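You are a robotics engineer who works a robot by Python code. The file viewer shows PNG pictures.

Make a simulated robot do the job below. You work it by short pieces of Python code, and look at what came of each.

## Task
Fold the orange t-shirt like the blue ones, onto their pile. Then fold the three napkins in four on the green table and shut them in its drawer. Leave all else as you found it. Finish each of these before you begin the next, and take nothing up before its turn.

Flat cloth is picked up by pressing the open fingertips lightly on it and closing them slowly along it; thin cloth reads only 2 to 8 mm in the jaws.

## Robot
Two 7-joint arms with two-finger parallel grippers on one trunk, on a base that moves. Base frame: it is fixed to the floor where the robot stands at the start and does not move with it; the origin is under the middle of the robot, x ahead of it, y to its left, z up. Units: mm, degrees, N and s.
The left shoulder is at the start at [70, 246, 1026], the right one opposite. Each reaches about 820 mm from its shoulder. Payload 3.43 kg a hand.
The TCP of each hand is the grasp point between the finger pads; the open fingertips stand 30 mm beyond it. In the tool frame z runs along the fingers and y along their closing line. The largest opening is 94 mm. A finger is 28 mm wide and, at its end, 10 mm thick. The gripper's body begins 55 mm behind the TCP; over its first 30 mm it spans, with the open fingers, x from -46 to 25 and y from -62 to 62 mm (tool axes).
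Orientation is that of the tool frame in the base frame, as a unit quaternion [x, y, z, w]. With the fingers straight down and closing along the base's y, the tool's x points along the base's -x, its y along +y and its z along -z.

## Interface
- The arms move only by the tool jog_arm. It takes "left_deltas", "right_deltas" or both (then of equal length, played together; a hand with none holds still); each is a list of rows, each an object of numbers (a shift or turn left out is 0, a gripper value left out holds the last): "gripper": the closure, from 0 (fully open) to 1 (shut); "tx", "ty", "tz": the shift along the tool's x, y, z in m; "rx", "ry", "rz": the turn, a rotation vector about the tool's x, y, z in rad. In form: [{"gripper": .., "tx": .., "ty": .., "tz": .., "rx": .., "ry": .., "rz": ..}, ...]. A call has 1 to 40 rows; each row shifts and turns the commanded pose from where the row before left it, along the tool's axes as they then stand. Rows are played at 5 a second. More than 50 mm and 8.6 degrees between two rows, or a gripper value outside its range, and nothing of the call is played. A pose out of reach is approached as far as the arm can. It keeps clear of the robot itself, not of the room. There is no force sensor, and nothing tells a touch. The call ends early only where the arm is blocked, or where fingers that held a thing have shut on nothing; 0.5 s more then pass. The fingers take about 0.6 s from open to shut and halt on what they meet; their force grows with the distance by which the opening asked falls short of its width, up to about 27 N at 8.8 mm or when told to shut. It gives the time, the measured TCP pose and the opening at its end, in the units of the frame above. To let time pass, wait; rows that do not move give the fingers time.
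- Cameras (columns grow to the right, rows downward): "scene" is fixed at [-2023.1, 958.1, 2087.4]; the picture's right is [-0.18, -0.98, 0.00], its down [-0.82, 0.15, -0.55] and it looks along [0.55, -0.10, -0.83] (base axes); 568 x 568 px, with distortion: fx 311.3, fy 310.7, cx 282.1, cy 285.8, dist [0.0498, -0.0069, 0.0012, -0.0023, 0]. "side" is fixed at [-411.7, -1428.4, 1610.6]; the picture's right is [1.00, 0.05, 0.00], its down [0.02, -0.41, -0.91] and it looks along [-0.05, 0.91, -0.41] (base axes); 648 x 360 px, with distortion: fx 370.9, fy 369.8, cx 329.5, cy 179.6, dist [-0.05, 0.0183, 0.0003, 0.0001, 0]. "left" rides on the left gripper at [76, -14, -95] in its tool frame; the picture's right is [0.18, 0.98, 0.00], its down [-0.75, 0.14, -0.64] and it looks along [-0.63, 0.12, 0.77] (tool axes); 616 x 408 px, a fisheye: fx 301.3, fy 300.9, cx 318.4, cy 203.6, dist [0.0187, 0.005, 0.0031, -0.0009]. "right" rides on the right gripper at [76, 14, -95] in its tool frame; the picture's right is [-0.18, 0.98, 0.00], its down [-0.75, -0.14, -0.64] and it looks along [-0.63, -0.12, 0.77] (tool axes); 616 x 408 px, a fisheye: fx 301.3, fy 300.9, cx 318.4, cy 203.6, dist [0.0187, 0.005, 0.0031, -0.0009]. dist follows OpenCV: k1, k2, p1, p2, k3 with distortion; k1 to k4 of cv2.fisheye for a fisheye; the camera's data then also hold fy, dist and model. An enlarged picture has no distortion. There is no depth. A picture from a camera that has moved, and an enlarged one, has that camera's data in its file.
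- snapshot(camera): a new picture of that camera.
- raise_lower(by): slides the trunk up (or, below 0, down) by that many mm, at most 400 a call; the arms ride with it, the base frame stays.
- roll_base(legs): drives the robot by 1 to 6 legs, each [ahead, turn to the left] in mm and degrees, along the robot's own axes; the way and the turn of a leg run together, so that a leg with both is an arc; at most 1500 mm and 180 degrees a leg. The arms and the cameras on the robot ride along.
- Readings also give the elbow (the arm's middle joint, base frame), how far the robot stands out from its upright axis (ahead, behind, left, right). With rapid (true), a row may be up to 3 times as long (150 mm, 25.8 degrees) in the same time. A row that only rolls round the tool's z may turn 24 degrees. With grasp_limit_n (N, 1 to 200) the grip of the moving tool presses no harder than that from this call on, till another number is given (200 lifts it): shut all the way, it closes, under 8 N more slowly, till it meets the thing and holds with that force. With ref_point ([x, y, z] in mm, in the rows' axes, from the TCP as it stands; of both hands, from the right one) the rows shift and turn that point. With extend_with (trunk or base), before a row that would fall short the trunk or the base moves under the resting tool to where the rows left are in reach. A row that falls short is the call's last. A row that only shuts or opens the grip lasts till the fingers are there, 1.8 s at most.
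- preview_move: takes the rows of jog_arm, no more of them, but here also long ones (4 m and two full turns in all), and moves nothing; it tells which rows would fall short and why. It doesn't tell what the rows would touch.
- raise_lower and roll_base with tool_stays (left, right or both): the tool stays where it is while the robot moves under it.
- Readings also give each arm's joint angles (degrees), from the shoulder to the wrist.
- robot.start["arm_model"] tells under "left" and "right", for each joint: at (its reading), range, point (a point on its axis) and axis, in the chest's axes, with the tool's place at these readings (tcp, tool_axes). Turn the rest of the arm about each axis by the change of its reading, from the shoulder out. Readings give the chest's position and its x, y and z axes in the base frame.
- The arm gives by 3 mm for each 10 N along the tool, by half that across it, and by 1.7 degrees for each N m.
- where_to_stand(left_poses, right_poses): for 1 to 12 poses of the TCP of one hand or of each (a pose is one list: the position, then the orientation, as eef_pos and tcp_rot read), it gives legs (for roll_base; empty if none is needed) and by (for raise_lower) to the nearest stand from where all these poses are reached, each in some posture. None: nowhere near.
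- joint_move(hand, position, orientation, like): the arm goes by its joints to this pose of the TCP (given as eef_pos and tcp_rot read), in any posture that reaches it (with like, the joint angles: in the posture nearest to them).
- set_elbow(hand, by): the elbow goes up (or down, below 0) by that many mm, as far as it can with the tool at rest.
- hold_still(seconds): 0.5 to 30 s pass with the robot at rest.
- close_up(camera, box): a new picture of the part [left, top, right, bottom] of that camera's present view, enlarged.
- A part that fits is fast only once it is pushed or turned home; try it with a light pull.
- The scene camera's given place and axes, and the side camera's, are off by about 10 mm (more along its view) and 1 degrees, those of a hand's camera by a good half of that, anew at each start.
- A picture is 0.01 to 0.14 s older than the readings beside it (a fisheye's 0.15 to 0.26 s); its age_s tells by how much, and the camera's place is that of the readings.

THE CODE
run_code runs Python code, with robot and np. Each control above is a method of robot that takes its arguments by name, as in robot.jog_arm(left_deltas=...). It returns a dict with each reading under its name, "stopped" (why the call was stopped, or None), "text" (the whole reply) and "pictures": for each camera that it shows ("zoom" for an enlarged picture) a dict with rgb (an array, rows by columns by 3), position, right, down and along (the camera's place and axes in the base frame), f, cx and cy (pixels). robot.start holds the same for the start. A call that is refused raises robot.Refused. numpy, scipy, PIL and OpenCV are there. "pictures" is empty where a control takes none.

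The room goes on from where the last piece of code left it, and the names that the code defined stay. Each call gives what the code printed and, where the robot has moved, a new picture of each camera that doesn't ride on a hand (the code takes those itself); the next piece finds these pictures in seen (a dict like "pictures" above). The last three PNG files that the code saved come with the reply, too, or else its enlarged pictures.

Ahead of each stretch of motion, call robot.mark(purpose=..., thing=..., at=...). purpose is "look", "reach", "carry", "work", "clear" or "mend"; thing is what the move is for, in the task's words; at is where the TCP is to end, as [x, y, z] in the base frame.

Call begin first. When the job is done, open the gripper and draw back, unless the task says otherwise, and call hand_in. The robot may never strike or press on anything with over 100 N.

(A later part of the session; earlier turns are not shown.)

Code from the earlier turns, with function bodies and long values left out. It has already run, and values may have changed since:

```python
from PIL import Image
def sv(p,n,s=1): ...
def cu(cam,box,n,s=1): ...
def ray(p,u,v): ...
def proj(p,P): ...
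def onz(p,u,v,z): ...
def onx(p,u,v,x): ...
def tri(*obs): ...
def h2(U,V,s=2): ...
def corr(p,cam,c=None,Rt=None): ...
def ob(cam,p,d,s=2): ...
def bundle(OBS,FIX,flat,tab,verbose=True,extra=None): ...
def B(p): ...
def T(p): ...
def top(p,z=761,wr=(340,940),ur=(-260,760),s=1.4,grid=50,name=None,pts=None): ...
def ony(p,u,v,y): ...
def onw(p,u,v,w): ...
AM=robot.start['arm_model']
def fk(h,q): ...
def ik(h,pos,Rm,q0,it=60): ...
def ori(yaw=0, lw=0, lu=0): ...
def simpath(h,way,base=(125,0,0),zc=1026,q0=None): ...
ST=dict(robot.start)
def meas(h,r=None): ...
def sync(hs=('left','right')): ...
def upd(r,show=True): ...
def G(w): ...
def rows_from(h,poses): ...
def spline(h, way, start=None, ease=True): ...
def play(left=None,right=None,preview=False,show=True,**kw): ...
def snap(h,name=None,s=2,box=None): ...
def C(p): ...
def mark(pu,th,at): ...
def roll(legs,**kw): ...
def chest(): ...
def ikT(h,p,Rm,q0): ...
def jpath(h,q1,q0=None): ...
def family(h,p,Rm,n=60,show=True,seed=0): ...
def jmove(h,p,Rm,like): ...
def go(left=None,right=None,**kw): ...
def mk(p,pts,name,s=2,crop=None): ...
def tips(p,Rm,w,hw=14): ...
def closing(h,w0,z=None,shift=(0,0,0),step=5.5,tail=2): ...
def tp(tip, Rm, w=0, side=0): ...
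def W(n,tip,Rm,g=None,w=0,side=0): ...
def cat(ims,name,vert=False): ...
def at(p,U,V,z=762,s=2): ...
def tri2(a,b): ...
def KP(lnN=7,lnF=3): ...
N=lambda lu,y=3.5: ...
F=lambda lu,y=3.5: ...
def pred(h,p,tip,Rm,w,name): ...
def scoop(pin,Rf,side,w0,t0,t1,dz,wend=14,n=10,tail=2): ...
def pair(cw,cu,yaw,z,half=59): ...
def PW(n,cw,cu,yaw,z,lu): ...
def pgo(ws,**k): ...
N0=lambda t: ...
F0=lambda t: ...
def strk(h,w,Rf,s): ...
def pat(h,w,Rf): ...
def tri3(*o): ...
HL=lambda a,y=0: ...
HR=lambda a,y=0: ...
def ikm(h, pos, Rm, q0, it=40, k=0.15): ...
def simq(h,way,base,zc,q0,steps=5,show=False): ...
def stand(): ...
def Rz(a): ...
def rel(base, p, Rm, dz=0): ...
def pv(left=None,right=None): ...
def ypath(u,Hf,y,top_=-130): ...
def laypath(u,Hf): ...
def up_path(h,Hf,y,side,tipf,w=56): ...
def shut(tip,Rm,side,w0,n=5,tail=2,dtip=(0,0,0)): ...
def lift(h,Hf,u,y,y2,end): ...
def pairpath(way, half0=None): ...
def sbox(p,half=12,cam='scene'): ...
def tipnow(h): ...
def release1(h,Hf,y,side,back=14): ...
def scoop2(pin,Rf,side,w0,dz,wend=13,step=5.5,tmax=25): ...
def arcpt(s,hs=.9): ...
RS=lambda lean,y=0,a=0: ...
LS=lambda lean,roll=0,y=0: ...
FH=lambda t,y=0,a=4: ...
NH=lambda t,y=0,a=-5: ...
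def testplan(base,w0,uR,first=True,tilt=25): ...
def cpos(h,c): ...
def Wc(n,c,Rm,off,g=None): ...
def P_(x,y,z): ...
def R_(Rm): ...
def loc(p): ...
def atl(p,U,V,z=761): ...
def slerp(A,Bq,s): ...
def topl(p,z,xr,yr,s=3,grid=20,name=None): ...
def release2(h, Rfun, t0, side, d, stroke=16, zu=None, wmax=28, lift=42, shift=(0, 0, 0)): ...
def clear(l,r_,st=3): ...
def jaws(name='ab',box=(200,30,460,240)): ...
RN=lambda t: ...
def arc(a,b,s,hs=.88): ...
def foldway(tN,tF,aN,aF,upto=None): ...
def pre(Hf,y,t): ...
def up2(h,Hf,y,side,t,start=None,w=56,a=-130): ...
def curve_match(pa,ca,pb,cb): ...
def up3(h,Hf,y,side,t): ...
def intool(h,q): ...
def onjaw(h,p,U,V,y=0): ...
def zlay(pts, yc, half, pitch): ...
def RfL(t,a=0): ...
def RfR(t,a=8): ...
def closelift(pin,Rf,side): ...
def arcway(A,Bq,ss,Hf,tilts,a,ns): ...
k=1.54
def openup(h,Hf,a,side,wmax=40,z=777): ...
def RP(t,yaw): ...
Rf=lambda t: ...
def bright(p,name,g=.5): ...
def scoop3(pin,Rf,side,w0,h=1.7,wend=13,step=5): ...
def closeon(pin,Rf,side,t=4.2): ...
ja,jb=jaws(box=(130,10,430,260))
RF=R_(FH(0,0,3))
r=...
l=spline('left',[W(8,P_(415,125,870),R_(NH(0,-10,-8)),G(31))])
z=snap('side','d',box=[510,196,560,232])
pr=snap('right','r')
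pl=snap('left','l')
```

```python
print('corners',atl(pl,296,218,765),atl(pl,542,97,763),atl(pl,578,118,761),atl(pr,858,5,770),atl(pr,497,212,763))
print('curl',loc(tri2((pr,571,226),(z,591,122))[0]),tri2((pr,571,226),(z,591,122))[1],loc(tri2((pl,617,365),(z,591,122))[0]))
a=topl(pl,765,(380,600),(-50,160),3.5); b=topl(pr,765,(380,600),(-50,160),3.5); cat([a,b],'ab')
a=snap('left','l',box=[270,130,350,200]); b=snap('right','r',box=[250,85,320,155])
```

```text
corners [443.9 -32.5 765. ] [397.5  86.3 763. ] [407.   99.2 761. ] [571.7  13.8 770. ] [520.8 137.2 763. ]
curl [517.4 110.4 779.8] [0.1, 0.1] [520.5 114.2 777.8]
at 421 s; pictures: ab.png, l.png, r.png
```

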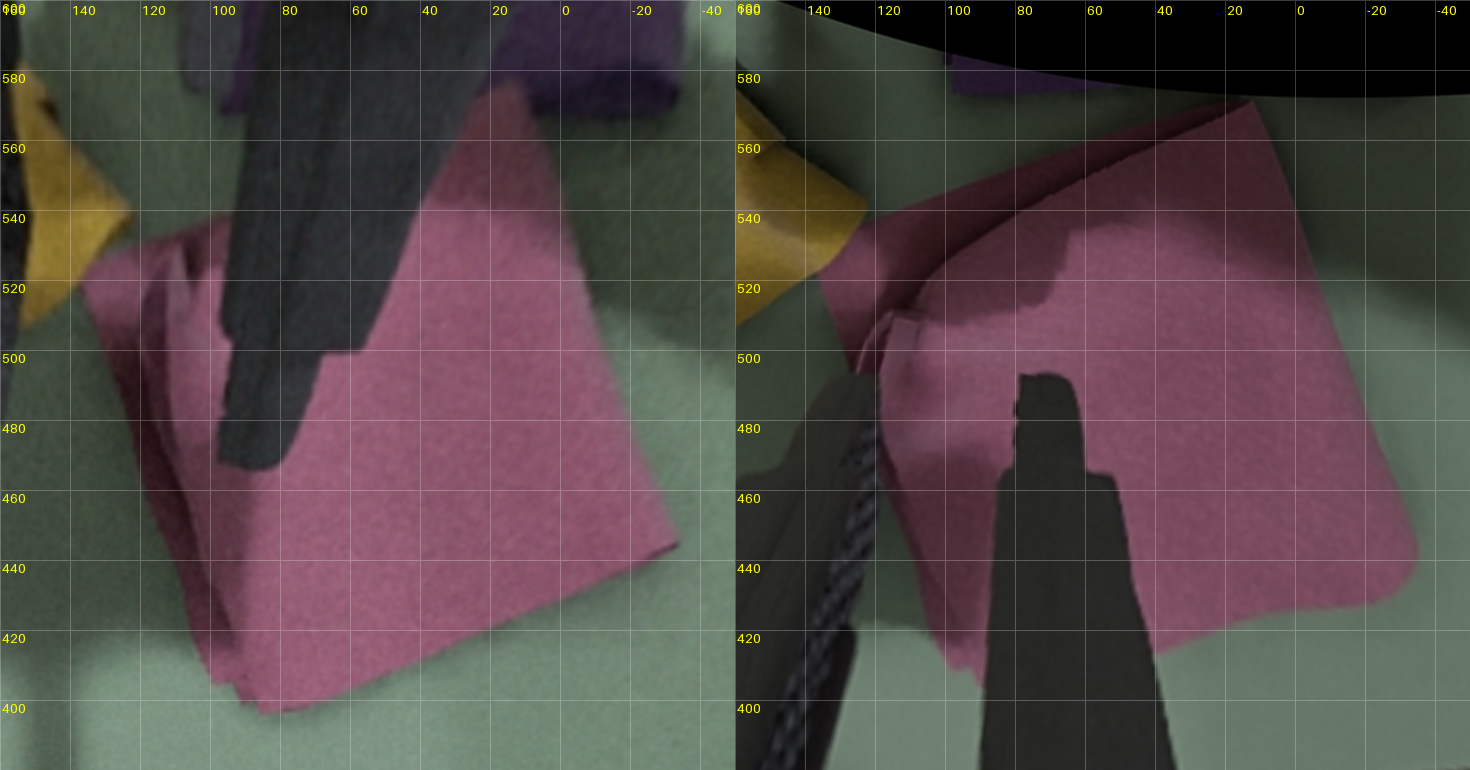

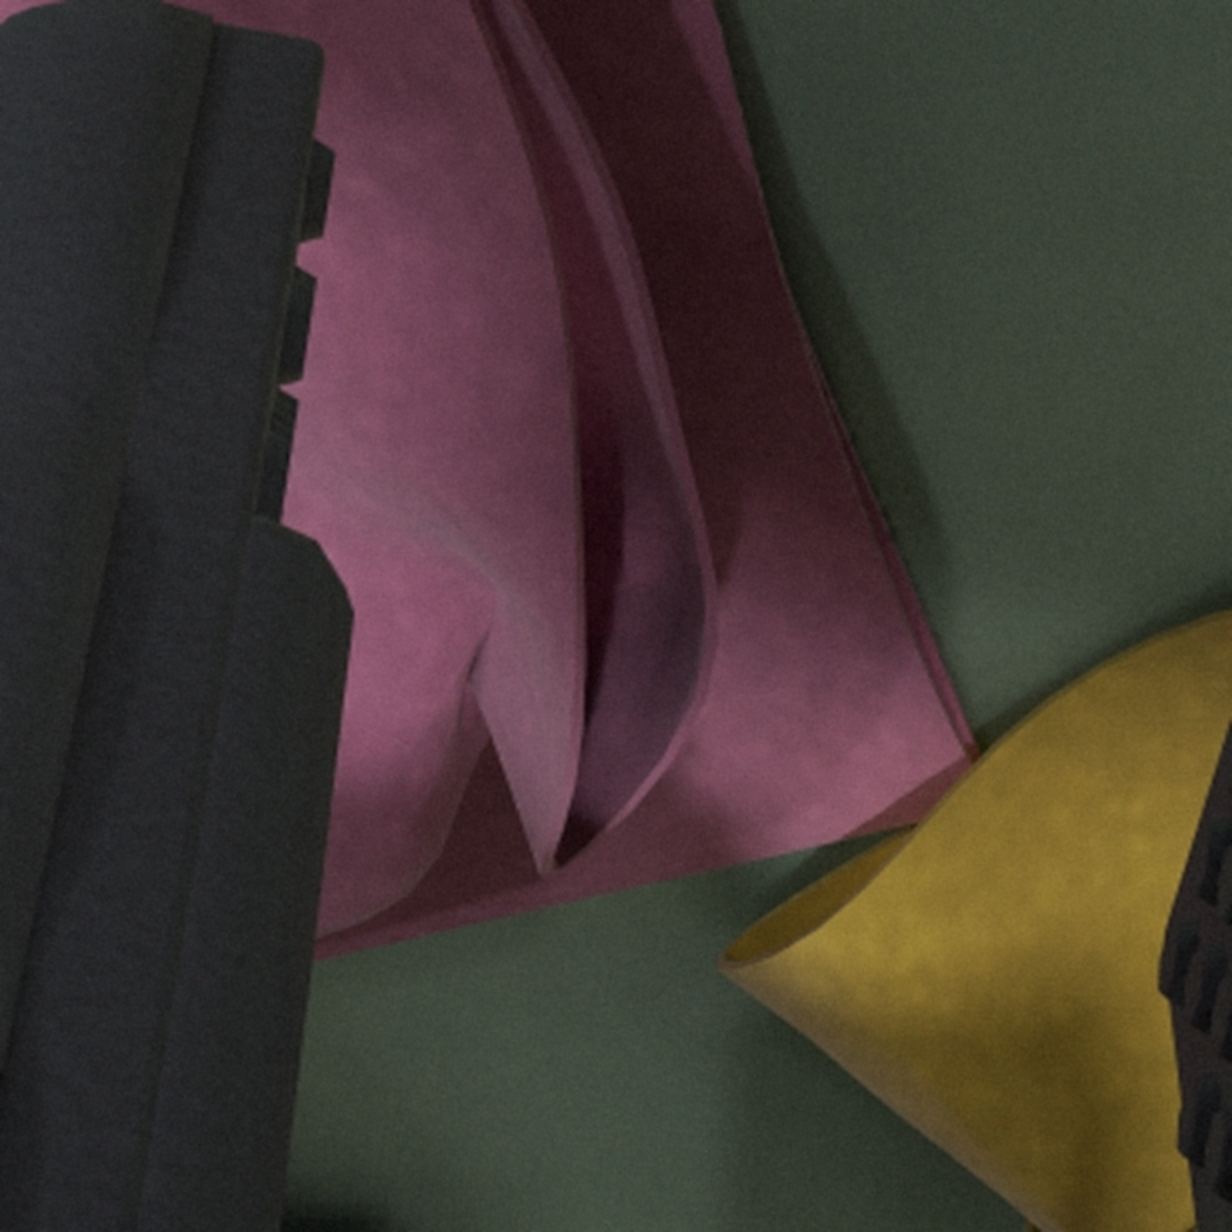

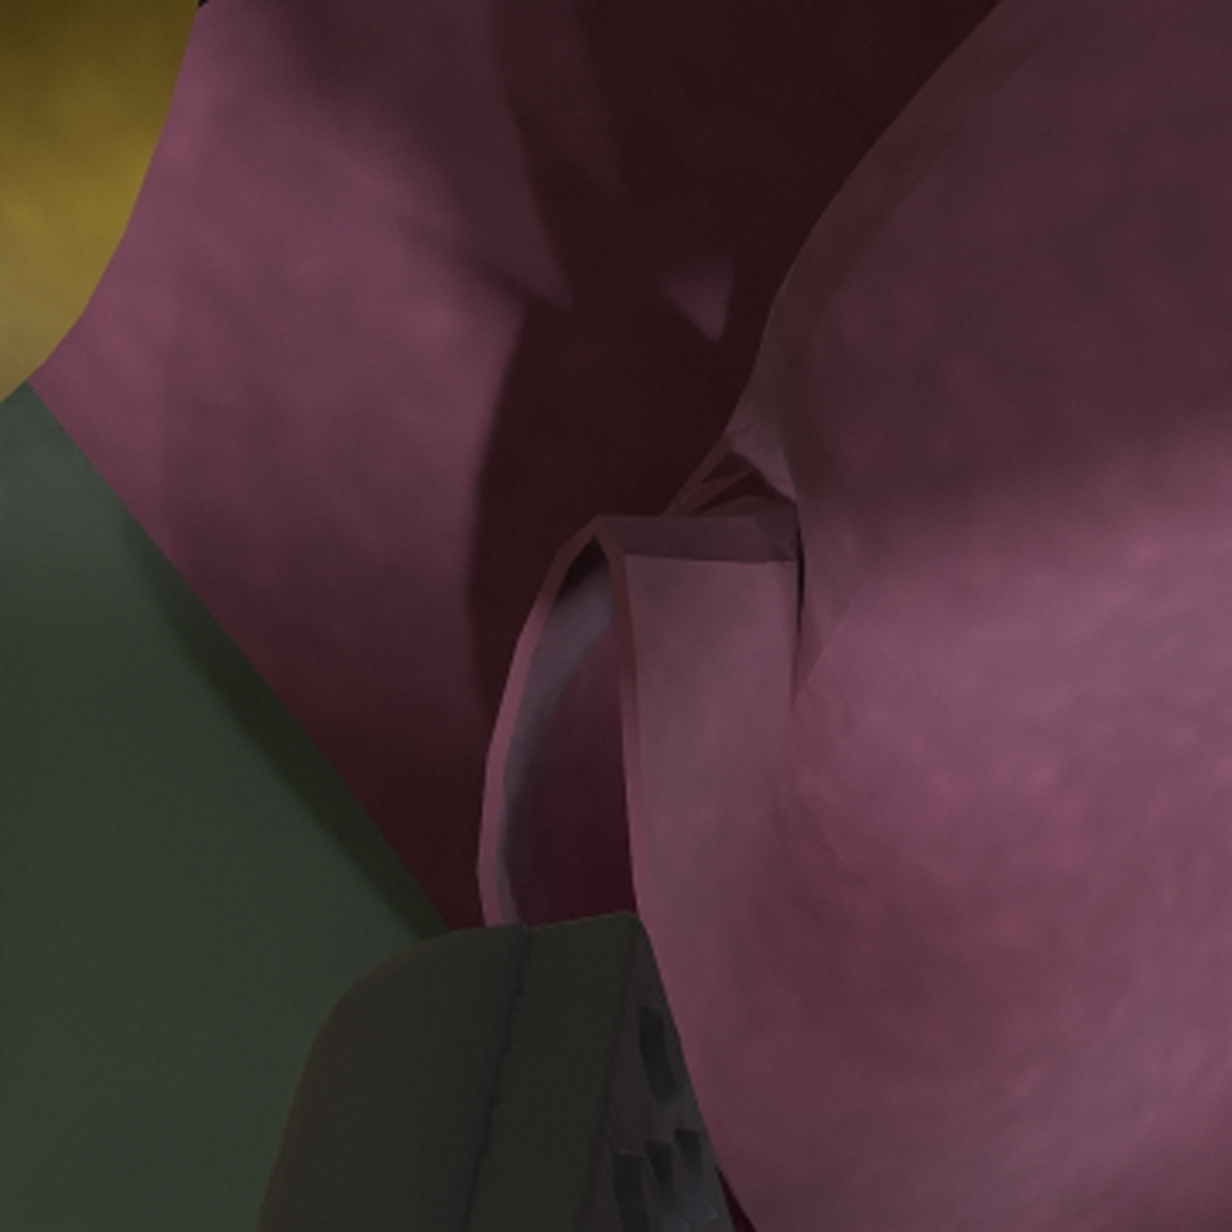

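```python
zs=snap('scene','s',box=[250,115,330,175])
def FT(yaw,t=0,a=0): return Rz(yaw)@FH(t,0,a)
for hd in(30,40,50):
    base=(38,73.5,hd)
    Rw=[(tp([540,10,759],FT(12)),FT(12)),(tp([540,10,900],FT(12)),FT(12)),(tp([400,250,900],FT(0)),FT(0)),(tp([280,600,800],FT(0)),FT(0)),(tp([280,500,665],FT(0)),FT(0)),(tp([280,400,800],FT(0)),FT(0)),(tp([280,290,665],FT(0)),FT(0)),(tp([400,250,900],FT(0)),FT(0)),(tp([671,-35,759],FT(-8)),FT(-8)),(tp([655,190,759],FT(37)),FT(37))]
    q0=[100,30,80,90,-45,-100,-60]
    print(hd,'right'); simq('right',Rw,base,1024,q0,6,True)
    Lw=[(tp([330,455,800],HL(-35)),HL(-35)),(tp([385,455,678],HL(-55)),HL(-55)),(tp([250,455,678],HL(-55)),HL(-55)),(tp([120,455,678],HL(-55)),HL(-55))]
    print(hd,'left'); simq('left',Lw,base,1024,ST['left_joint angles'],8,True)
```

```text
30 right
right [540.  10. 789.] err 0.0 [ 96.  79.  76. 125. -64. -99. -85.] marg 19.0 4 elbow [ 433. -305. 1025.] wrist [540.  10. 979.]
right [540.  10. 930.] err 0.0 [ 112.   78.   84.  123.  -34. -125.  -72.] marg 21.0 4 elbow [ 434. -302. 1055.] wrist [ 540.   10. 1120.]
right [400. 250. 930.] err 0.0 [ 113.   28.   83.  110.  -36. -106.  -36.] marg 34.0 4 elbow [ 492.  -73. 1126.] wrist [ 400.  250. 1120.]
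right [280. 600. 830.] err 189.7 [ 102.  -10.   82.   69.  -42. -103.  -40.] marg 13.0 2 elbow [ 421.  100. 1079.] wrist [ 346.  427. 1059.]
right [280. 500. 695.] err 181.1 [  81.  -10.   82.   67.  -52. -103.  -41.] marg 13.0 2 elbow [422. 101. 978.] wrist [348. 424. 923.]
right [280. 400. 830.] err 87.9 [  91.   -9.   88.   83.  -54. -107.  -24.] marg 14.0 2 elbow [ 429.   99. 1029.] wrist [ 280.  400. 1020.]
right [280. 290. 695.] err 0.0 [ 78.   8.  76. 106. -77. -94. -21.] marg 31.0 2 elbow [474.  26. 959.] wrist [280. 290. 885.]
right [400. 250. 930.] err 0.2 [ 108.   28.   88.  110.  -37. -111.  -32.] marg 34.0 4 elbow [ 499.  -71. 1106.] wrist [ 400.  250. 1120.]
right [671. -35. 789.] err 0.2 [  88.   74.   85.   98.  -60. -100.  -87.] marg 46.0 4 elbow [ 450. -285. 1018.] wrist [671. -35. 979.]
right [655. 190. 789.] err 0.2 [  87.   37.   87.   77.  -59. -102. -115.] marg 57.0 7 elbow [ 512. -112. 1010.] wrist [655. 190. 979.]
30 left
left [313. 455. 825.] err 0.1 [ 114.   78.   56.  141. -102.  -60.  -32.] marg 3.0 4 elbow [ -90.  605. 1044.] wrist [204. 455. 980.]
left [360. 455. 695.] err 0.1 [  10.   62.  134.  125. -157.  -38.  -38.] marg 7.0 5 elbow [-107.  557.  875.] wrist [205. 455. 804.]
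left [225. 455. 695.] err 34.2 [  84.  101.   50.  140. -157.  -17.  -41.] marg 4.0 4 elbow [-198.  555. 1009.] wrist [ 79. 485. 832.]
left [ 95. 455. 695.] err 1.3 [  56.  119.   51.  143. -110.   22. -129.] marg 1.0 4 elbow [-253.  495. 1076.] wrist [-60. 455. 804.]
40 right
right [540.  10. 789.] err 0.2 [  99.   99.   73.  133.  -65. -102.  -85.] marg 11.0 4 elbow [ 424. -303. 1013.] wrist [540.  10. 979.]
right [540.  10. 930.] err 0.0 [ 107.   96.   92.  131.  -29. -134.  -66.] marg 13.0 4 elbow [ 435. -295. 1025.] wrist [ 540.   10. 1120.]
right [400. 250. 930.] err 0.1 [ 110.   42.   87.  120.  -36. -112.  -26.] marg 24.0 4 elbow [ 530.  -59. 1103.] wrist [ 400.  250. 1120.]
right [280. 600. 830.] err 126.7 [  96.   -8.   85.   65.  -48. -107.  -34.] marg 15.0 2 elbow [ 421.  163. 1053.] wrist [ 321.  484. 1045.]
right [280. 500. 695.] err 118.3 [ 72. -18.  88.  52. -76. -99. -39.] marg 5.0 2 elbow [370. 181. 939.] wrist [280. 500. 885.]
right [280. 400. 830.] err 0.0 [  93.    4.   87.   94.  -54. -105.  -18.] marg 27.0 2 elbow [ 468.  122. 1038.] wrist [ 280.  400. 1020.]
right [280. 290. 695.] err 0.0 [ 80.  19.  75. 115. -79. -93. -14.] marg 29.0 4 elbow [506.  55. 966.] wrist [280. 290. 885.]
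right [400. 250. 930.] err 0.1 [ 110.   42.   87.  120.  -36. -112.  -26.] marg 24.0 4 elbow [ 530.  -59. 1101.] wrist [ 400.  250. 1120.]
right [671. -35. 789.] err 0.0 [  92.   93.   81.  106.  -61. -100.  -88.] marg 38.0 4 elbow [ 448. -283. 1020.] wrist [671. -35. 979.]
right [655. 190. 789.] err 0.0 [  90.   56.   83.   90.  -59. -100. -112.] marg 54.0 4 elbow [ 536. -121. 1021.] wrist [655. 190. 979.]
40 left
left [313. 455. 825.] err 0.1 [ 108.   59.   63.  132. -100.  -55.  -33.] marg 12.0 4 elbow [ -90.  594. 1065.] wrist [204. 455. 980.]
left [360. 455. 695.] err 0.2 [  34.   52.  113.  117. -151.  -39.  -42.] marg 13.0 5 elbow [-112.  547.  865.] wrist [205. 455. 804.]
left [225. 455. 695.] err 0.2 [ -10.   74.  145.  135. -164.  -26.  -41.] marg 0.0 5 elbow [-237.  520.  923.] wrist [ 70. 455. 804.]
left [ 95. 455. 695.] err 23.7 [  88.  118.   34.  141. -122.   -3. -108.] marg 3.0 4 elbow [-329.  432. 1004.] wrist [-60. 455. 804.]
50 right
right [540.  10. 789.] err 0.0 [  93.  120.   78.  139.  -66. -103.  -90.] marg 5.0 4 elbow [ 399. -293. 1012.] wrist [540.  10. 979.]
right [540.  10. 930.] err 0.0 [  89.  117.  110.  137.  -28. -130.  -74.] marg 7.0 4 elbow [ 409. -288. 1035.] wrist [ 540.   10. 1120.]
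right [400. 250. 930.] err 0.2 [ 110.   57.   88.  129.  -34. -116.  -19.] marg 15.0 4 elbow [ 556.  -45. 1085.] wrist [ 400.  250. 1120.]
right [280. 600. 830.] err 63.7 [  94.   -6.   86.   58.  -50. -107.  -33.] marg 17.0 2 elbow [ 410.  224. 1041.] wrist [ 304.  543. 1033.]
right [280. 500. 695.] err 0.1 [ 79.  -1.  80.  69. -70. -92. -31.] marg 22.0 2 elbow [426. 208. 962.] wrist [280. 500. 885.]
right [280. 400. 830.] err 0.0 [  96.   18.   84.  104.  -54. -102.  -12.] marg 40.0 4 elbow [ 500.  148. 1050.] wrist [ 280.  400. 1020.]
right [280. 290. 695.] err 0.0 [ 82.  31.  72. 123. -82. -90.  -7.] marg 21.0 4 elbow [533.  89. 977.] wrist [280. 290. 885.]
right [400. 250. 930.] err 0.0 [ 113.   57.   85.  129.  -34. -114.  -20.] marg 15.0 4 elbow [ 554.  -47. 1092.] wrist [ 400.  250. 1120.]
right [671. -35. 789.] err 0.1 [ 100.  112.   75.  112.  -63. -105.  -89.] marg 32.0 4 elbow [ 434. -272. 1002.] wrist [671. -35. 979.]
right [655. 190. 789.] err 0.0 [ 100.   74.   71.  101.  -60.  -97. -111.] marg 43.0 4 elbow [ 548. -123. 1033.] wrist [655. 190. 979.]
50 left
left [313. 455. 825.] err 0.2 [105.  43.  67. 122. -96. -51. -38.] marg 22.0 4 elbow [ -97.  572. 1072.] wrist [204. 455. 980.]
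left [360. 455. 695.] err 0.2 [  44.   40.  104.  108. -142.  -38.  -51.] marg 22.0 5 elbow [-120.  522.  855.] wrist [205. 455. 804.]
left [225. 455. 695.] err 0.2 [  19.   63.  120.  128. -146.  -30.  -58.] marg 16.0 4 elbow [-254.  494.  885.] wrist [ 70. 455. 804.]
left [ 95. 455. 695.] err 12.9 [ 111.  100.   18.  138. -151.   -8.  -70.] marg 6.0 4 elbow [-344.  446.  983.] wrist [-60. 455. 804.]
at 421 s; pictures: s.png
```

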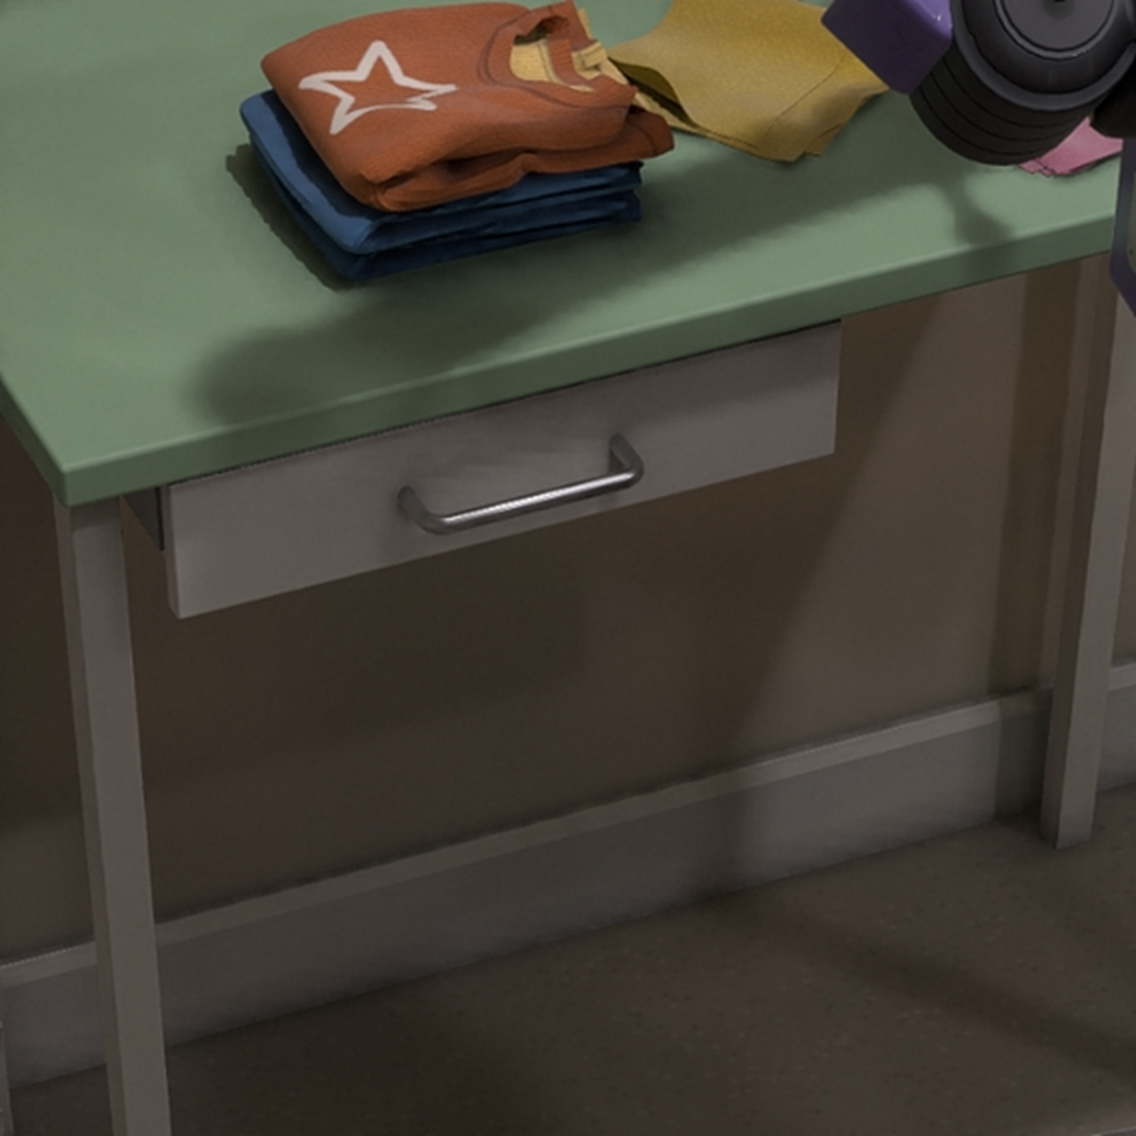

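```python
for hd in(42,48):
  for t in(38,45,55,70):
    base=(38,73.5,hd)
    Lw=[(tp([300,450,860],ori(-30,-15)),ori(-30,-15)),(tp([320,455,770],HL(-t*.8)),HL(-t*.8))]+[(tp([w,455,678],HL(-t)),HL(-t)) for w in(385,300,220,150,95)]
    txt=pv([(*rel(base,*x),None) for x in Lw])['text']; print(hd,t,txt[:230])
  Rw=[(tp(p_,R__),R__) for p_,R__ in(([540,10,850],FT(12)),([540,10,759],FT(12)),([540,10,900],FT(12,-25)),([400,250,920],FT(0,-25)),([280,590,790],FT(0,-30)),([280,500,665],FT(0,-10)),([280,400,800],FT(0,-25)),([280,290,665],FT(0)),([400,250,900],FT(0)),([671,-35,759],FT(-8)),([655,190,759],FT(37)))]
  print(hd,'right',pv([(*rel(base,tp([100,455,800],HL(-40)),HL(-40)),None)]*len(Rw),[(*rel(base,*x),None) for x in Rw])['text'][:400])
```

```text
42 38 left hand would fall short: row 6, 7 (row 6: joint 4 at its end (1 is at the shoulder); short by 8.0 mm and 0.0 degrees; the last pose is in reach with the trunk moved by 50.0 mm; with extend_with the robot looks for a place from 
42 45 left hand would fall short: row 7 (row 7: joint 4 at its end (1 is at the shoulder); short by 37.0 mm and 0.0 degrees; the last pose is in reach with the trunk moved by 50.0 mm; with extend_with the robot looks for a place from wh
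42 55 left hand would fall short: row 5, 6, 7 (row 5: joint 3, 5 at its end (1 is at the shoulder); short by 4.0 mm and 0.0 degrees; another posture of the arm reaches the last pose; with extend_with the robot looks for a place from whi
42 70 left hand would fall short: row 5, 6, 7 (row 5: joint 3, 5 at its end (1 is at the shoulder); short by 72.0 mm and 0.0 degrees; another posture of the arm reaches the last pose; with extend_with the robot looks for a place from wh
42 right left hand would fall short: row 1, 2, 3, 4, 5, 6, 7, 8, 9, 10, 11 (row 1: joint 4 at its end (1 is at the shoulder); short by 135.0 mm and 85.0 degrees; the last pose is in reach with the trunk moved by 150.0 mm; with extend_with the robot looks for a place from which the rows are in reach)
48 38 left hand would fall short: row 7 (row 7: joint 4 at its end (1 is at the shoulder); short by 10.0 mm and 0.0 degrees; the last pose is in reach with the trunk moved by 50.0 mm; with extend_with the robot looks for a place from wh
48 45 every row is in reach
48 55 left hand would fall short: row 6, 7 (row 6: joint 3, 5 at its end (1 is at the shoulder); short by 20.0 mm and 0.0 degrees; another posture of the arm reaches the last pose; with extend_with the robot looks for a place from which
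48 70 left hand would fall short: row 6, 7 (row 6: joint 3, 5 at its end (1 is at the shoulder); short by 71.0 mm and 0.0 degrees; another posture of the arm reaches the last pose; with extend_with the robot looks for a place from which
48 right left hand would fall short: row 1, 2, 3, 4, 5, 6, 7, 8, 9, 10, 11 (row 1: joint 4 at its end (1 is at the shoulder); short by 105.0 mm and 84.0 degrees; the last pose is in reach with the trunk moved by 150.0 mm; with extend_with the robot looks for a place from which the rows are in reach)
right hand would fall short: row 4, 5 (row 4: joint 4 at its end (1 is at the shoulder); short by 183.0 mm a
at 421 s; pictures: scene, side
```

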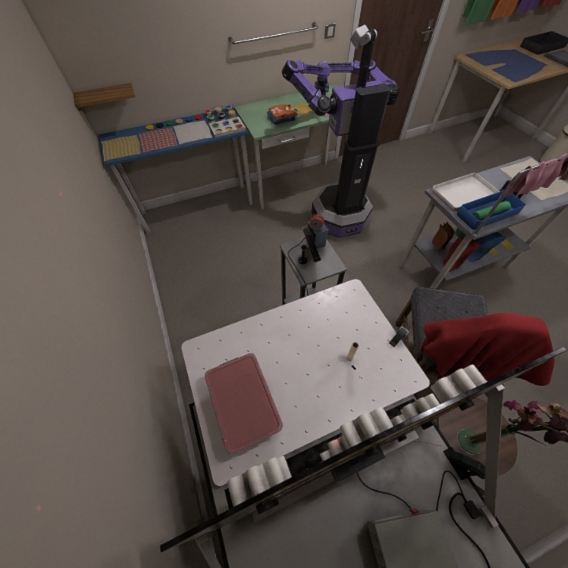

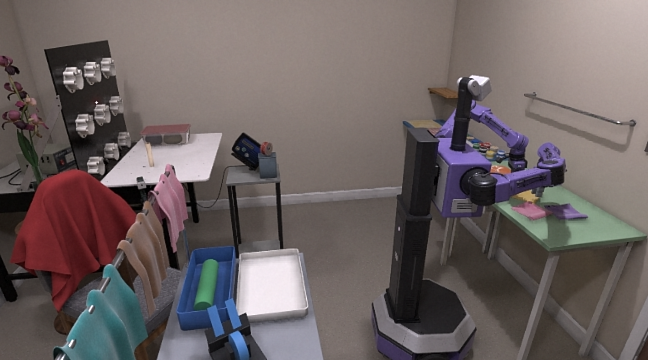

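```python
def NT(yaw,t=0,a=0): return Rz(yaw)@NH(t,0,a)
def chk(h,way,base,zc,q0,st=5):
    e_,m_,q=simq(h,[(tp(p_,R__),R__) for p_,R__ in way],base,zc,q0,st); return round(e_),round(m_)
qL=ST['left_joint angles']
pull=[([330,420,860],ori(-30,-12)),([330,455,760],HL(-36))]+[([w,455,678],HL(-42)) for w in(385,300,220,130)]
picks=[([540,10,830],NT(12)),([540,10,759],NT(12)),([660,-33,759],NT(-8)),([660,-33,900],NT(-8,-25)),([655,190,759],NT(37))]
place=[([420,300,930],NT(0,-25)),([285,610,790],NT(0,-25)),([285,510,665],NT(0)),([285,400,790],NT(0,-25)),([285,295,665],NT(0))]
for d_,hd in((0,-7.7),(60,-7.7),(60,5),(90,5),(90,15),(130,15),(130,25)):
    base=(38+d_*np.cos(np.radians((hd-7.7)/2)),73.5+d_*np.sin(np.radians((hd-7.7)/2)),hd)
    for dz in(60,130):
        print(d_,hd,dz,'pull',chk('left',pull,base,1024+dz,qL),'picks',chk('left',picks,base,1024+dz,qL),'place',chk('left',place,base,1024+dz,qL))
```

```text
0 -7.7 60 pull (92, 6) picks (75, 5) place (79, 4)
0 -7.7 130 pull (73, 0) picks (89, 11) place (33, 2)
60 -7.7 60 pull (376, 6) picks (0, 4) place (209, 2)
60 -7.7 130 pull (94, 3) picks (0, 3) place (71, 2)
60 5 60 pull (107, 5) picks (62, 4) place (73, 3)
60 5 130 pull (86, 1) picks (89, 7) place (52, 6)
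90 5 60 pull (116, 1) picks (64, 3) place (185, 4)
90 5 130 pull (96, 1) picks (78, 6) place (57, 2)
90 15 60 pull (82, 1) picks (124, 2) place (64, 3)
90 15 130 pull (59, 2) picks (114, 5) place (26, 1)
130 15 60 pull (126, 1) picks (109, 2) place (100, 3)
130 15 130 pull (104, 3) picks (113, 5) place (57, 2)
130 25 60 pull (88, 3) picks (235, 13) place (57, 1)
130 25 130 pull (63, 3) picks (233, 13) place (30, 2)
at 421 s; pictures: none, as the robot has not moved
```

```python
import time
qR=[100,40,80,100,-45,-100,-60]
pull=[([330,455,760],HL(-36))]+[([w,455,678],HL(-42)) for w in(385,260,130)]
picks=[([540,10,759],FT(12)),([540,10,900],FT(12,-10)),([671,-33,759],FT(-8)),([655,190,759],FT(37))]
place=[([400,280,920],FT(0,-15)),([285,600,790],FT(0,-28)),([285,510,665],FT(0,-5)),([285,400,790],FT(0,-20)),([285,295,665],FT(0))]
t_=time.time()
for bw,bu,hd in((38,73,48),(38,73,55),(-20,53,45),(-20,53,53),(-60,45,45),(-60,45,53),(-20,120,40),(-20,120,48),(-80,120,35),(-80,120,43)):
    for dz in(0,70):
        base=(bw,bu,hd)
        print(base,dz,'pull',chk('left',pull,base,1024+dz,[105,43,67,122,-96,-51,-38],4),'picks',chk('right',picks,base,1024+dz,[96,90,76,125,-64,-99,-85],3),'place',chk('right',place,base,1024+dz,qR,3))
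print(time.time()-t_)
```

```text
(38, 73, 48) 0 pull (0, 1) picks (0, 6) place (0, 13)
(38, 73, 48) 70 pull (0, 11) picks (0, 6) place (0, 9)
(38, 73, 55) 0 pull (0, 6) picks (0, 2) place (0, 7)
(38, 73, 55) 70 pull (0, 16) picks (0, 3) place (0, 3)
(-20, 53, 45) 0 pull (0, 7) picks (0, 20) place (0, 15)
(-20, 53, 45) 70 pull (0, 16) picks (0, 20) place (0, 10)
(-20, 53, 53) 0 pull (0, 12) picks (0, 16) place (0, 18)
(-20, 53, 53) 70 pull (0, 22) picks (0, 16) place (0, 14)
(-60, 45, 45) 0 pull (0, 12) picks (0, 30) place (0, 14)
(-60, 45, 45) 70 pull (0, 21) picks (0, 29) place (0, 7)
(-60, 45, 53) 0 pull (0, 18) picks (0, 25) place (0, 24)
(-60, 45, 53) 70 pull (0, 27) picks (0, 25) place (0, 21)
(-20, 120, 40) 0 pull (32, 4) picks (0, 21) place (0, 18)
(-20, 120, 40) 70 pull (10, 7) picks (0, 22) place (0, 15)
(-20, 120, 48) 0 pull (0, 1) picks (0, 17) place (0, 11)
(-20, 120, 48) 70 pull (0, 12) picks (0, 18) place (0, 8)
(-80, 120, 35) 0 pull (19, 4) picks (0, 33) place (0, 17)
(-80, 120, 35) 70 pull (0, 4) picks (0, 27) place (0, 13)
(-80, 120, 43) 0 pull (0, 5) picks (0, 33) place (0, 24)
(-80, 120, 43) 70 pull (0, 12) picks (0, 30) place (0, 21)
1.8671231269836426
at 421 s; pictures: none, as the robot has not moved
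```

```python
ps=snap('scene','s',box=[250,130,450,330]); sd=snap('side')
s1=snap('scene')
print('stand top',[at(s1,u*2,v*2,zz).round(0) for u,v in((281,243),(318,236),(346,268),(308,283)) for zz in(750,)])
print('cart',[at(s1,u*2,v*2,zz).round(0) for u,v,zz in((427,190,800),(400,266,0),(490,165,800))])
print('stand legs',[tri2((s1,281*2,243*2),(sd,226*2,168*2)),tri2((s1,318*2,236*2),(sd,280*2,166*2))])
```

```text
stand top [array([-639.,  936.,  750.]), array([-674.,  718.,  750.]), array([-944.,  684.,  750.]), array([-952.,  913.,  750.])]
cart [array([-640.,  -42.,  800.]), array([-647., -125.,    0.]), array([-605., -552.,  800.])]
stand legs [(array([-865.7,  941.1,  820.1]), [136.2, 136.2]), (array([-666.7,  732.6,  785.4]), [28.9, 28.9])]
at 421 s; pictures: s.png
```

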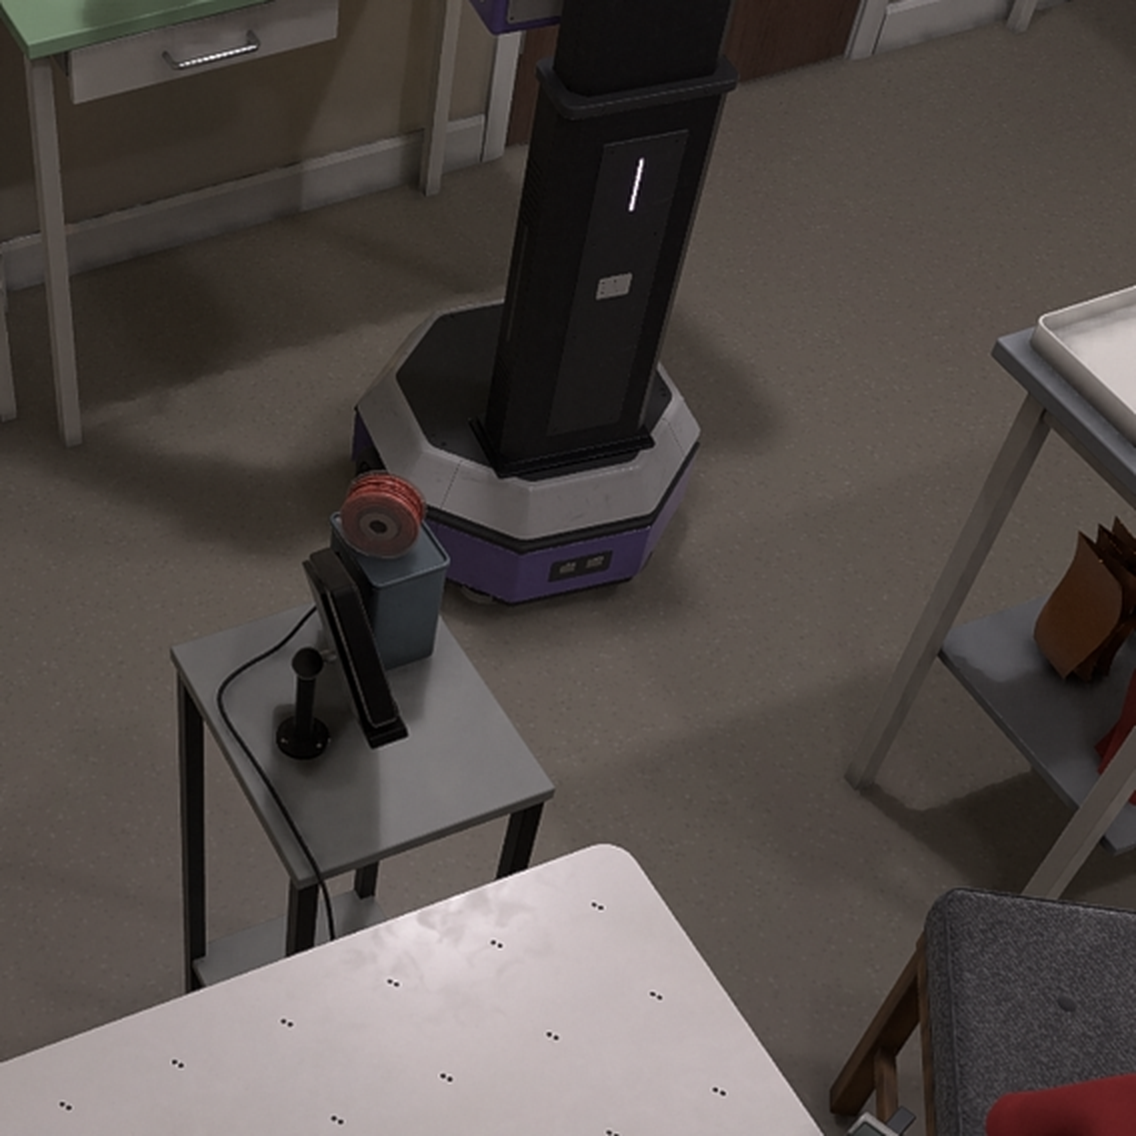

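```python
print(stand())
```

```text
(np.float64(38.04330298863098), np.float64(73.47051856163274), -7.699999999999999)
at 421 s; pictures: none, as the robot has not moved
```

```python
s=snap('scene','s1',2)
a,b=snap('left'),snap('right')
cat([Image.fromarray(x['rgb']).resize((924,612),Image.LANCZOS) for x in(a,b)],'ab')
z=snap('scene','s2',1,box=[235,70,365,200])
print(z['rgb'].shape)
```

```text
(568, 568, 3)
at 421 s; pictures: s1.png, ab.png, s2.png
```

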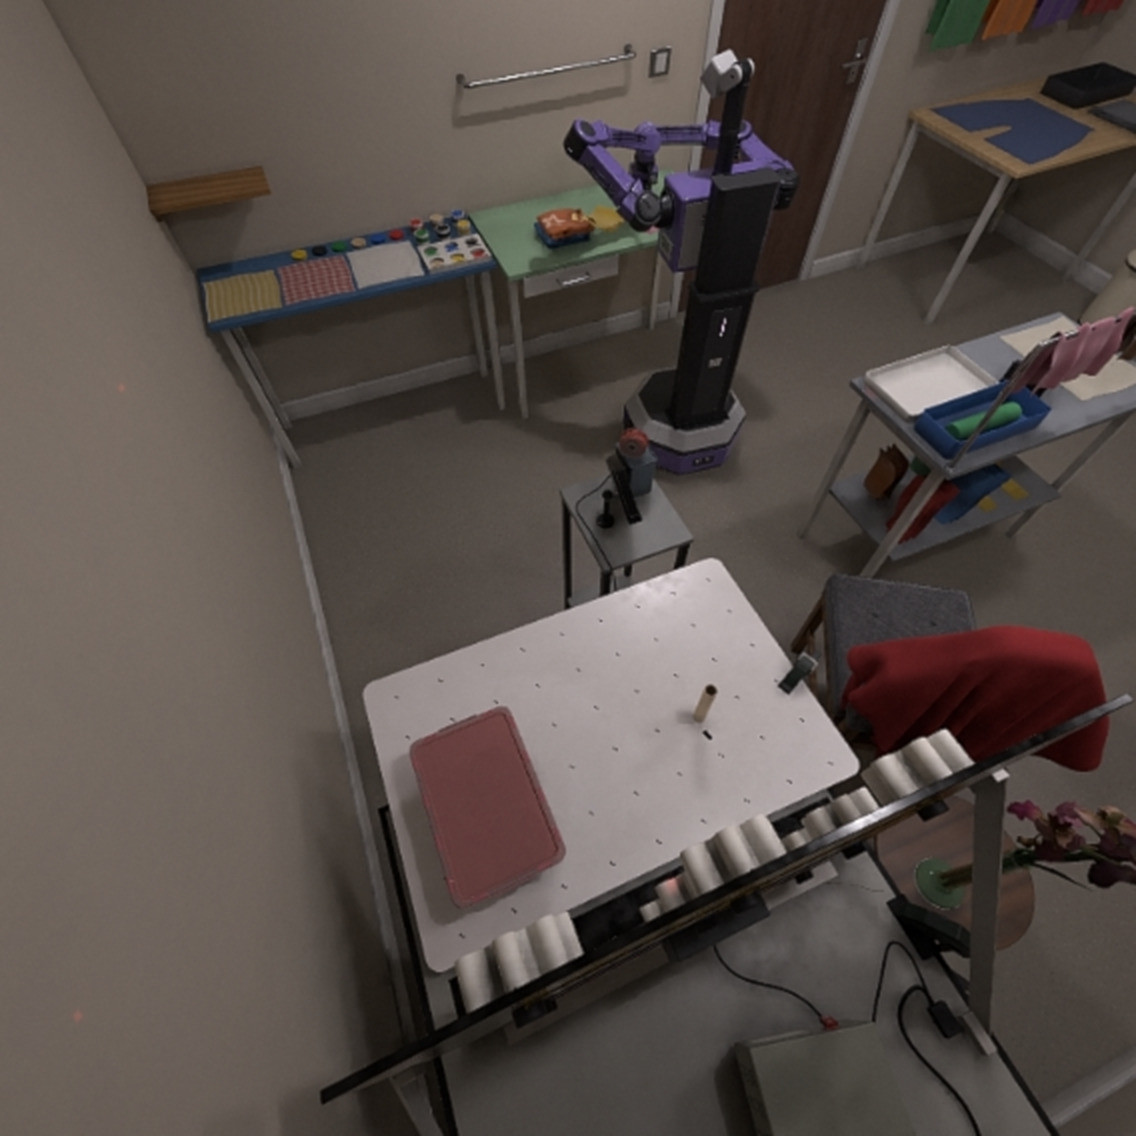

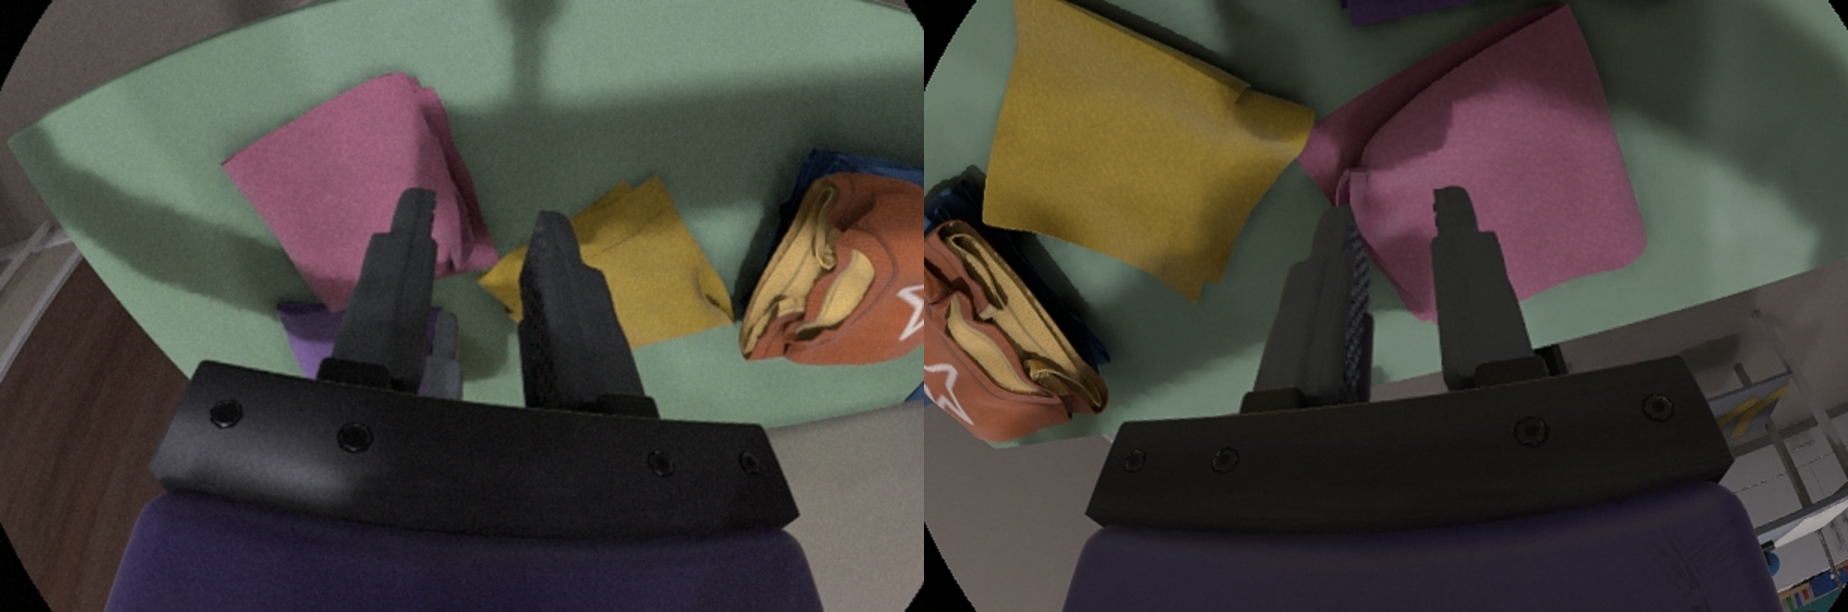

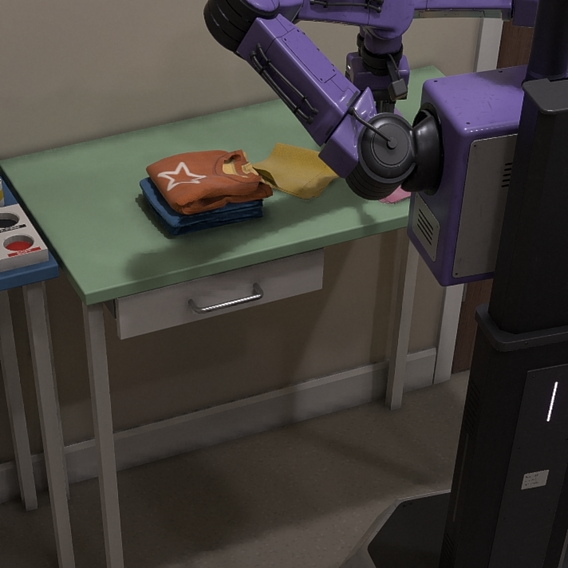

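```python
mark('reach','drawer handle',(87,440,900))
r=roll([[-110,61]],tool_stays='right')
print(r['text'][:600])
FR=list(stand()); print(FR)
a,b=snap('left'),snap('right')
cat([Image.fromarray(x['rgb']).resize((924,612),Image.LANCZOS) for x in(a,b)],'ab')
```

```text
t 430.7 stopped None base [-60.   28.5] 54.0 chest z 1025.0
  left [ 82.8 439.1 899.6] err [0. 0. 0.] 0.0 w 31.0 q [136, 41, 55, 125, -47, -79, 83] elb [-255.  475. 1182.]
  right [560.9  97.1 859.5] err [0. 0. 0.] 0.0 w 24.3 q [119, 91, 65, 107, -47, -117, -63] elb [ 429. -207. 1026.]
time: 430.7
left_eef_pos: [-15.0, 446.6, 899.6]
left_tcp_rot: [-0.469, 0.88, 0.032, 0.062]
left_gripper_width: 31.0
left_joint angles: [136.1, 41.1, 54.8, 124.6, -47.2, -79.3, 83.0]
left_elbow: [-352.0, 408.0, 1182.0]
right_eef_pos: [526.2, 217.1, 859.5]
right_tcp_rot: [0.999, 0.045, -0.026, 0.004]
right_gripper_width: 24.3
right_joint angles: [118.9, 90.6, 65.2, 106.7, -47.3, -116.6, -63.3]
right_elbow: [464.0, -108.0, 1026.0]
trunk travel left (down, up): [-605.0, 235.0]
robot x, y, heading: [-64.8, 14.7, 66.6]
stands out: [490.0, 270.0, 490.0, 600.0]
chest position: [-66.3, 17.0, 1025.0]
ch
[np.float64(-60.03270052510166), np.float64(28.481658442995545), 53.99999999999999]
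at 431 s; pictures: scene, side, ab.png
```

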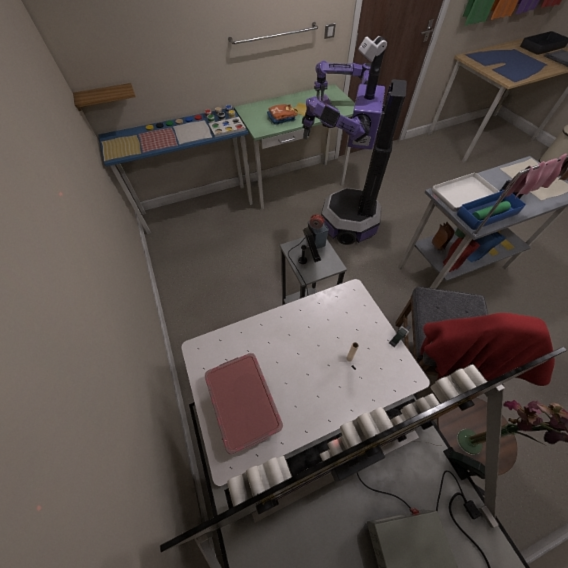

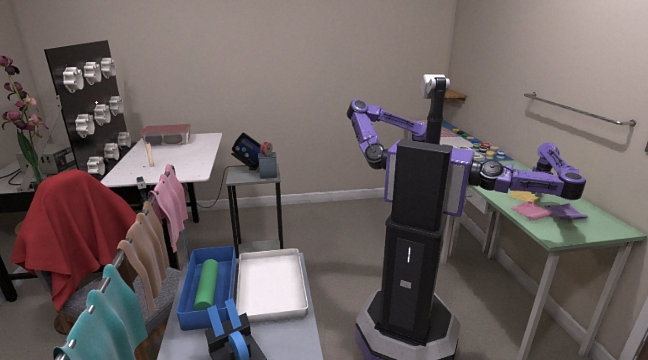

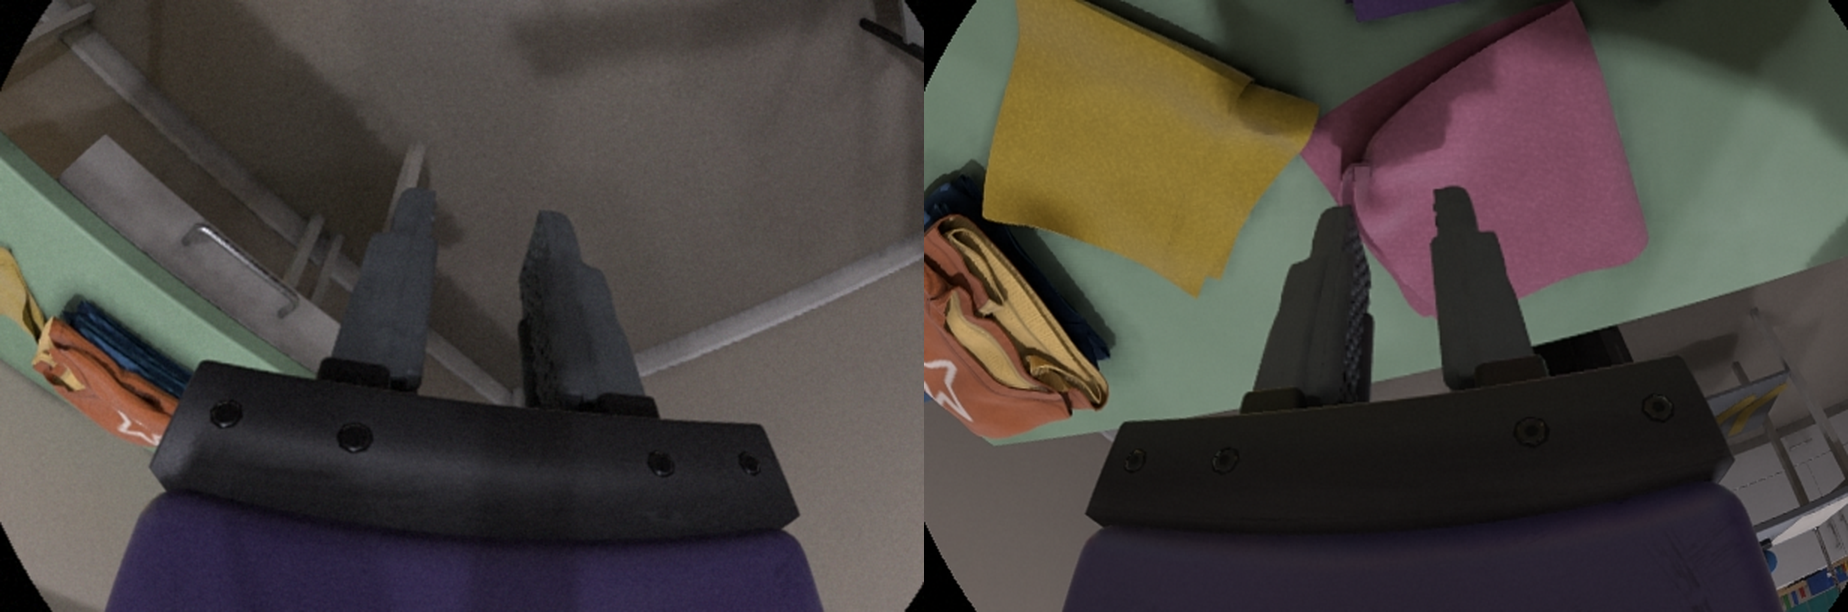

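```python
h1=snap('left','h1',2,box=[30,70,250,290])
s1=snap('scene','h2',2,box=[268,120,312,164])
Rh=HL(-42)
print(Rh.round(2))
way=[(tp((200,450,800),Rz(60)@HL(-20)),Rz(60)@HL(-20)),(tp((330,455,740),Rh),Rh),(tp((385,455,678),Rh),Rh),(tp((250,455,678),Rh),Rh),(tp((130,455,678),Rh),Rh),(tp((50,455,678),Rh),Rh)]
print(simq('left',way,stand(),1025,ST['left_joint angles'],8,True))
print(AM['left']['range'])
```

```text
[[-0.   0.7  0.7]
 [ 1.   0.   0. ]
 [-0.   0.7 -0.7]]
left [195. 441. 828.] err 0.0 [111.  23.  66. 109. -73. -83.  26.] marg 35.0 4 elbow [-136.  495. 1114.] wrist [ 162.  385. 1007.]
left [310. 455. 762.] err 0.1 [  90.   24.   71.   92. -101.  -36.  -53.] marg 47.0 2 elbow [-130.  507. 1014.] wrist [183. 455. 903.]
left [365. 455. 700.] err 0.2 [ 81.  11.  70.  72. -98. -31. -63.] marg 34.0 2 elbow [-71. 475. 971.] wrist [238. 455. 841.]
left [230. 455. 700.] err 0.0 [  83.   37.   68.  104. -120.  -32.  -46.] marg 40.0 4 elbow [-195.  517.  983.] wrist [103. 455. 841.]
left [110. 455. 700.] err 0.0 [  83.   60.   63.  123. -127.  -30.  -51.] marg 21.0 4 elbow [-313.  503.  993.] wrist [-17. 455. 841.]
left [ 30. 455. 700.] err 0.0 [  87.   77.   55.  131. -123.  -25.  -67.] marg 13.0 4 elbow [-391.  463. 1004.] wrist [-97. 455. 841.]
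(np.float64(0.19306892570518333), np.float64(12.88909886356376), array([  87.4,   77.1,   55.2,  131.1, -122.8,  -25.3,  -67.3]))
[[-66.0, 170.0], [-23.0, 147.0], [-147.0, 147.0], [2.0, 144.0], [-164.0, 164.0], [-164.0, 164.0], [-172.0, 172.0]]
at 431 s; pictures: h1.png, h2.png
```

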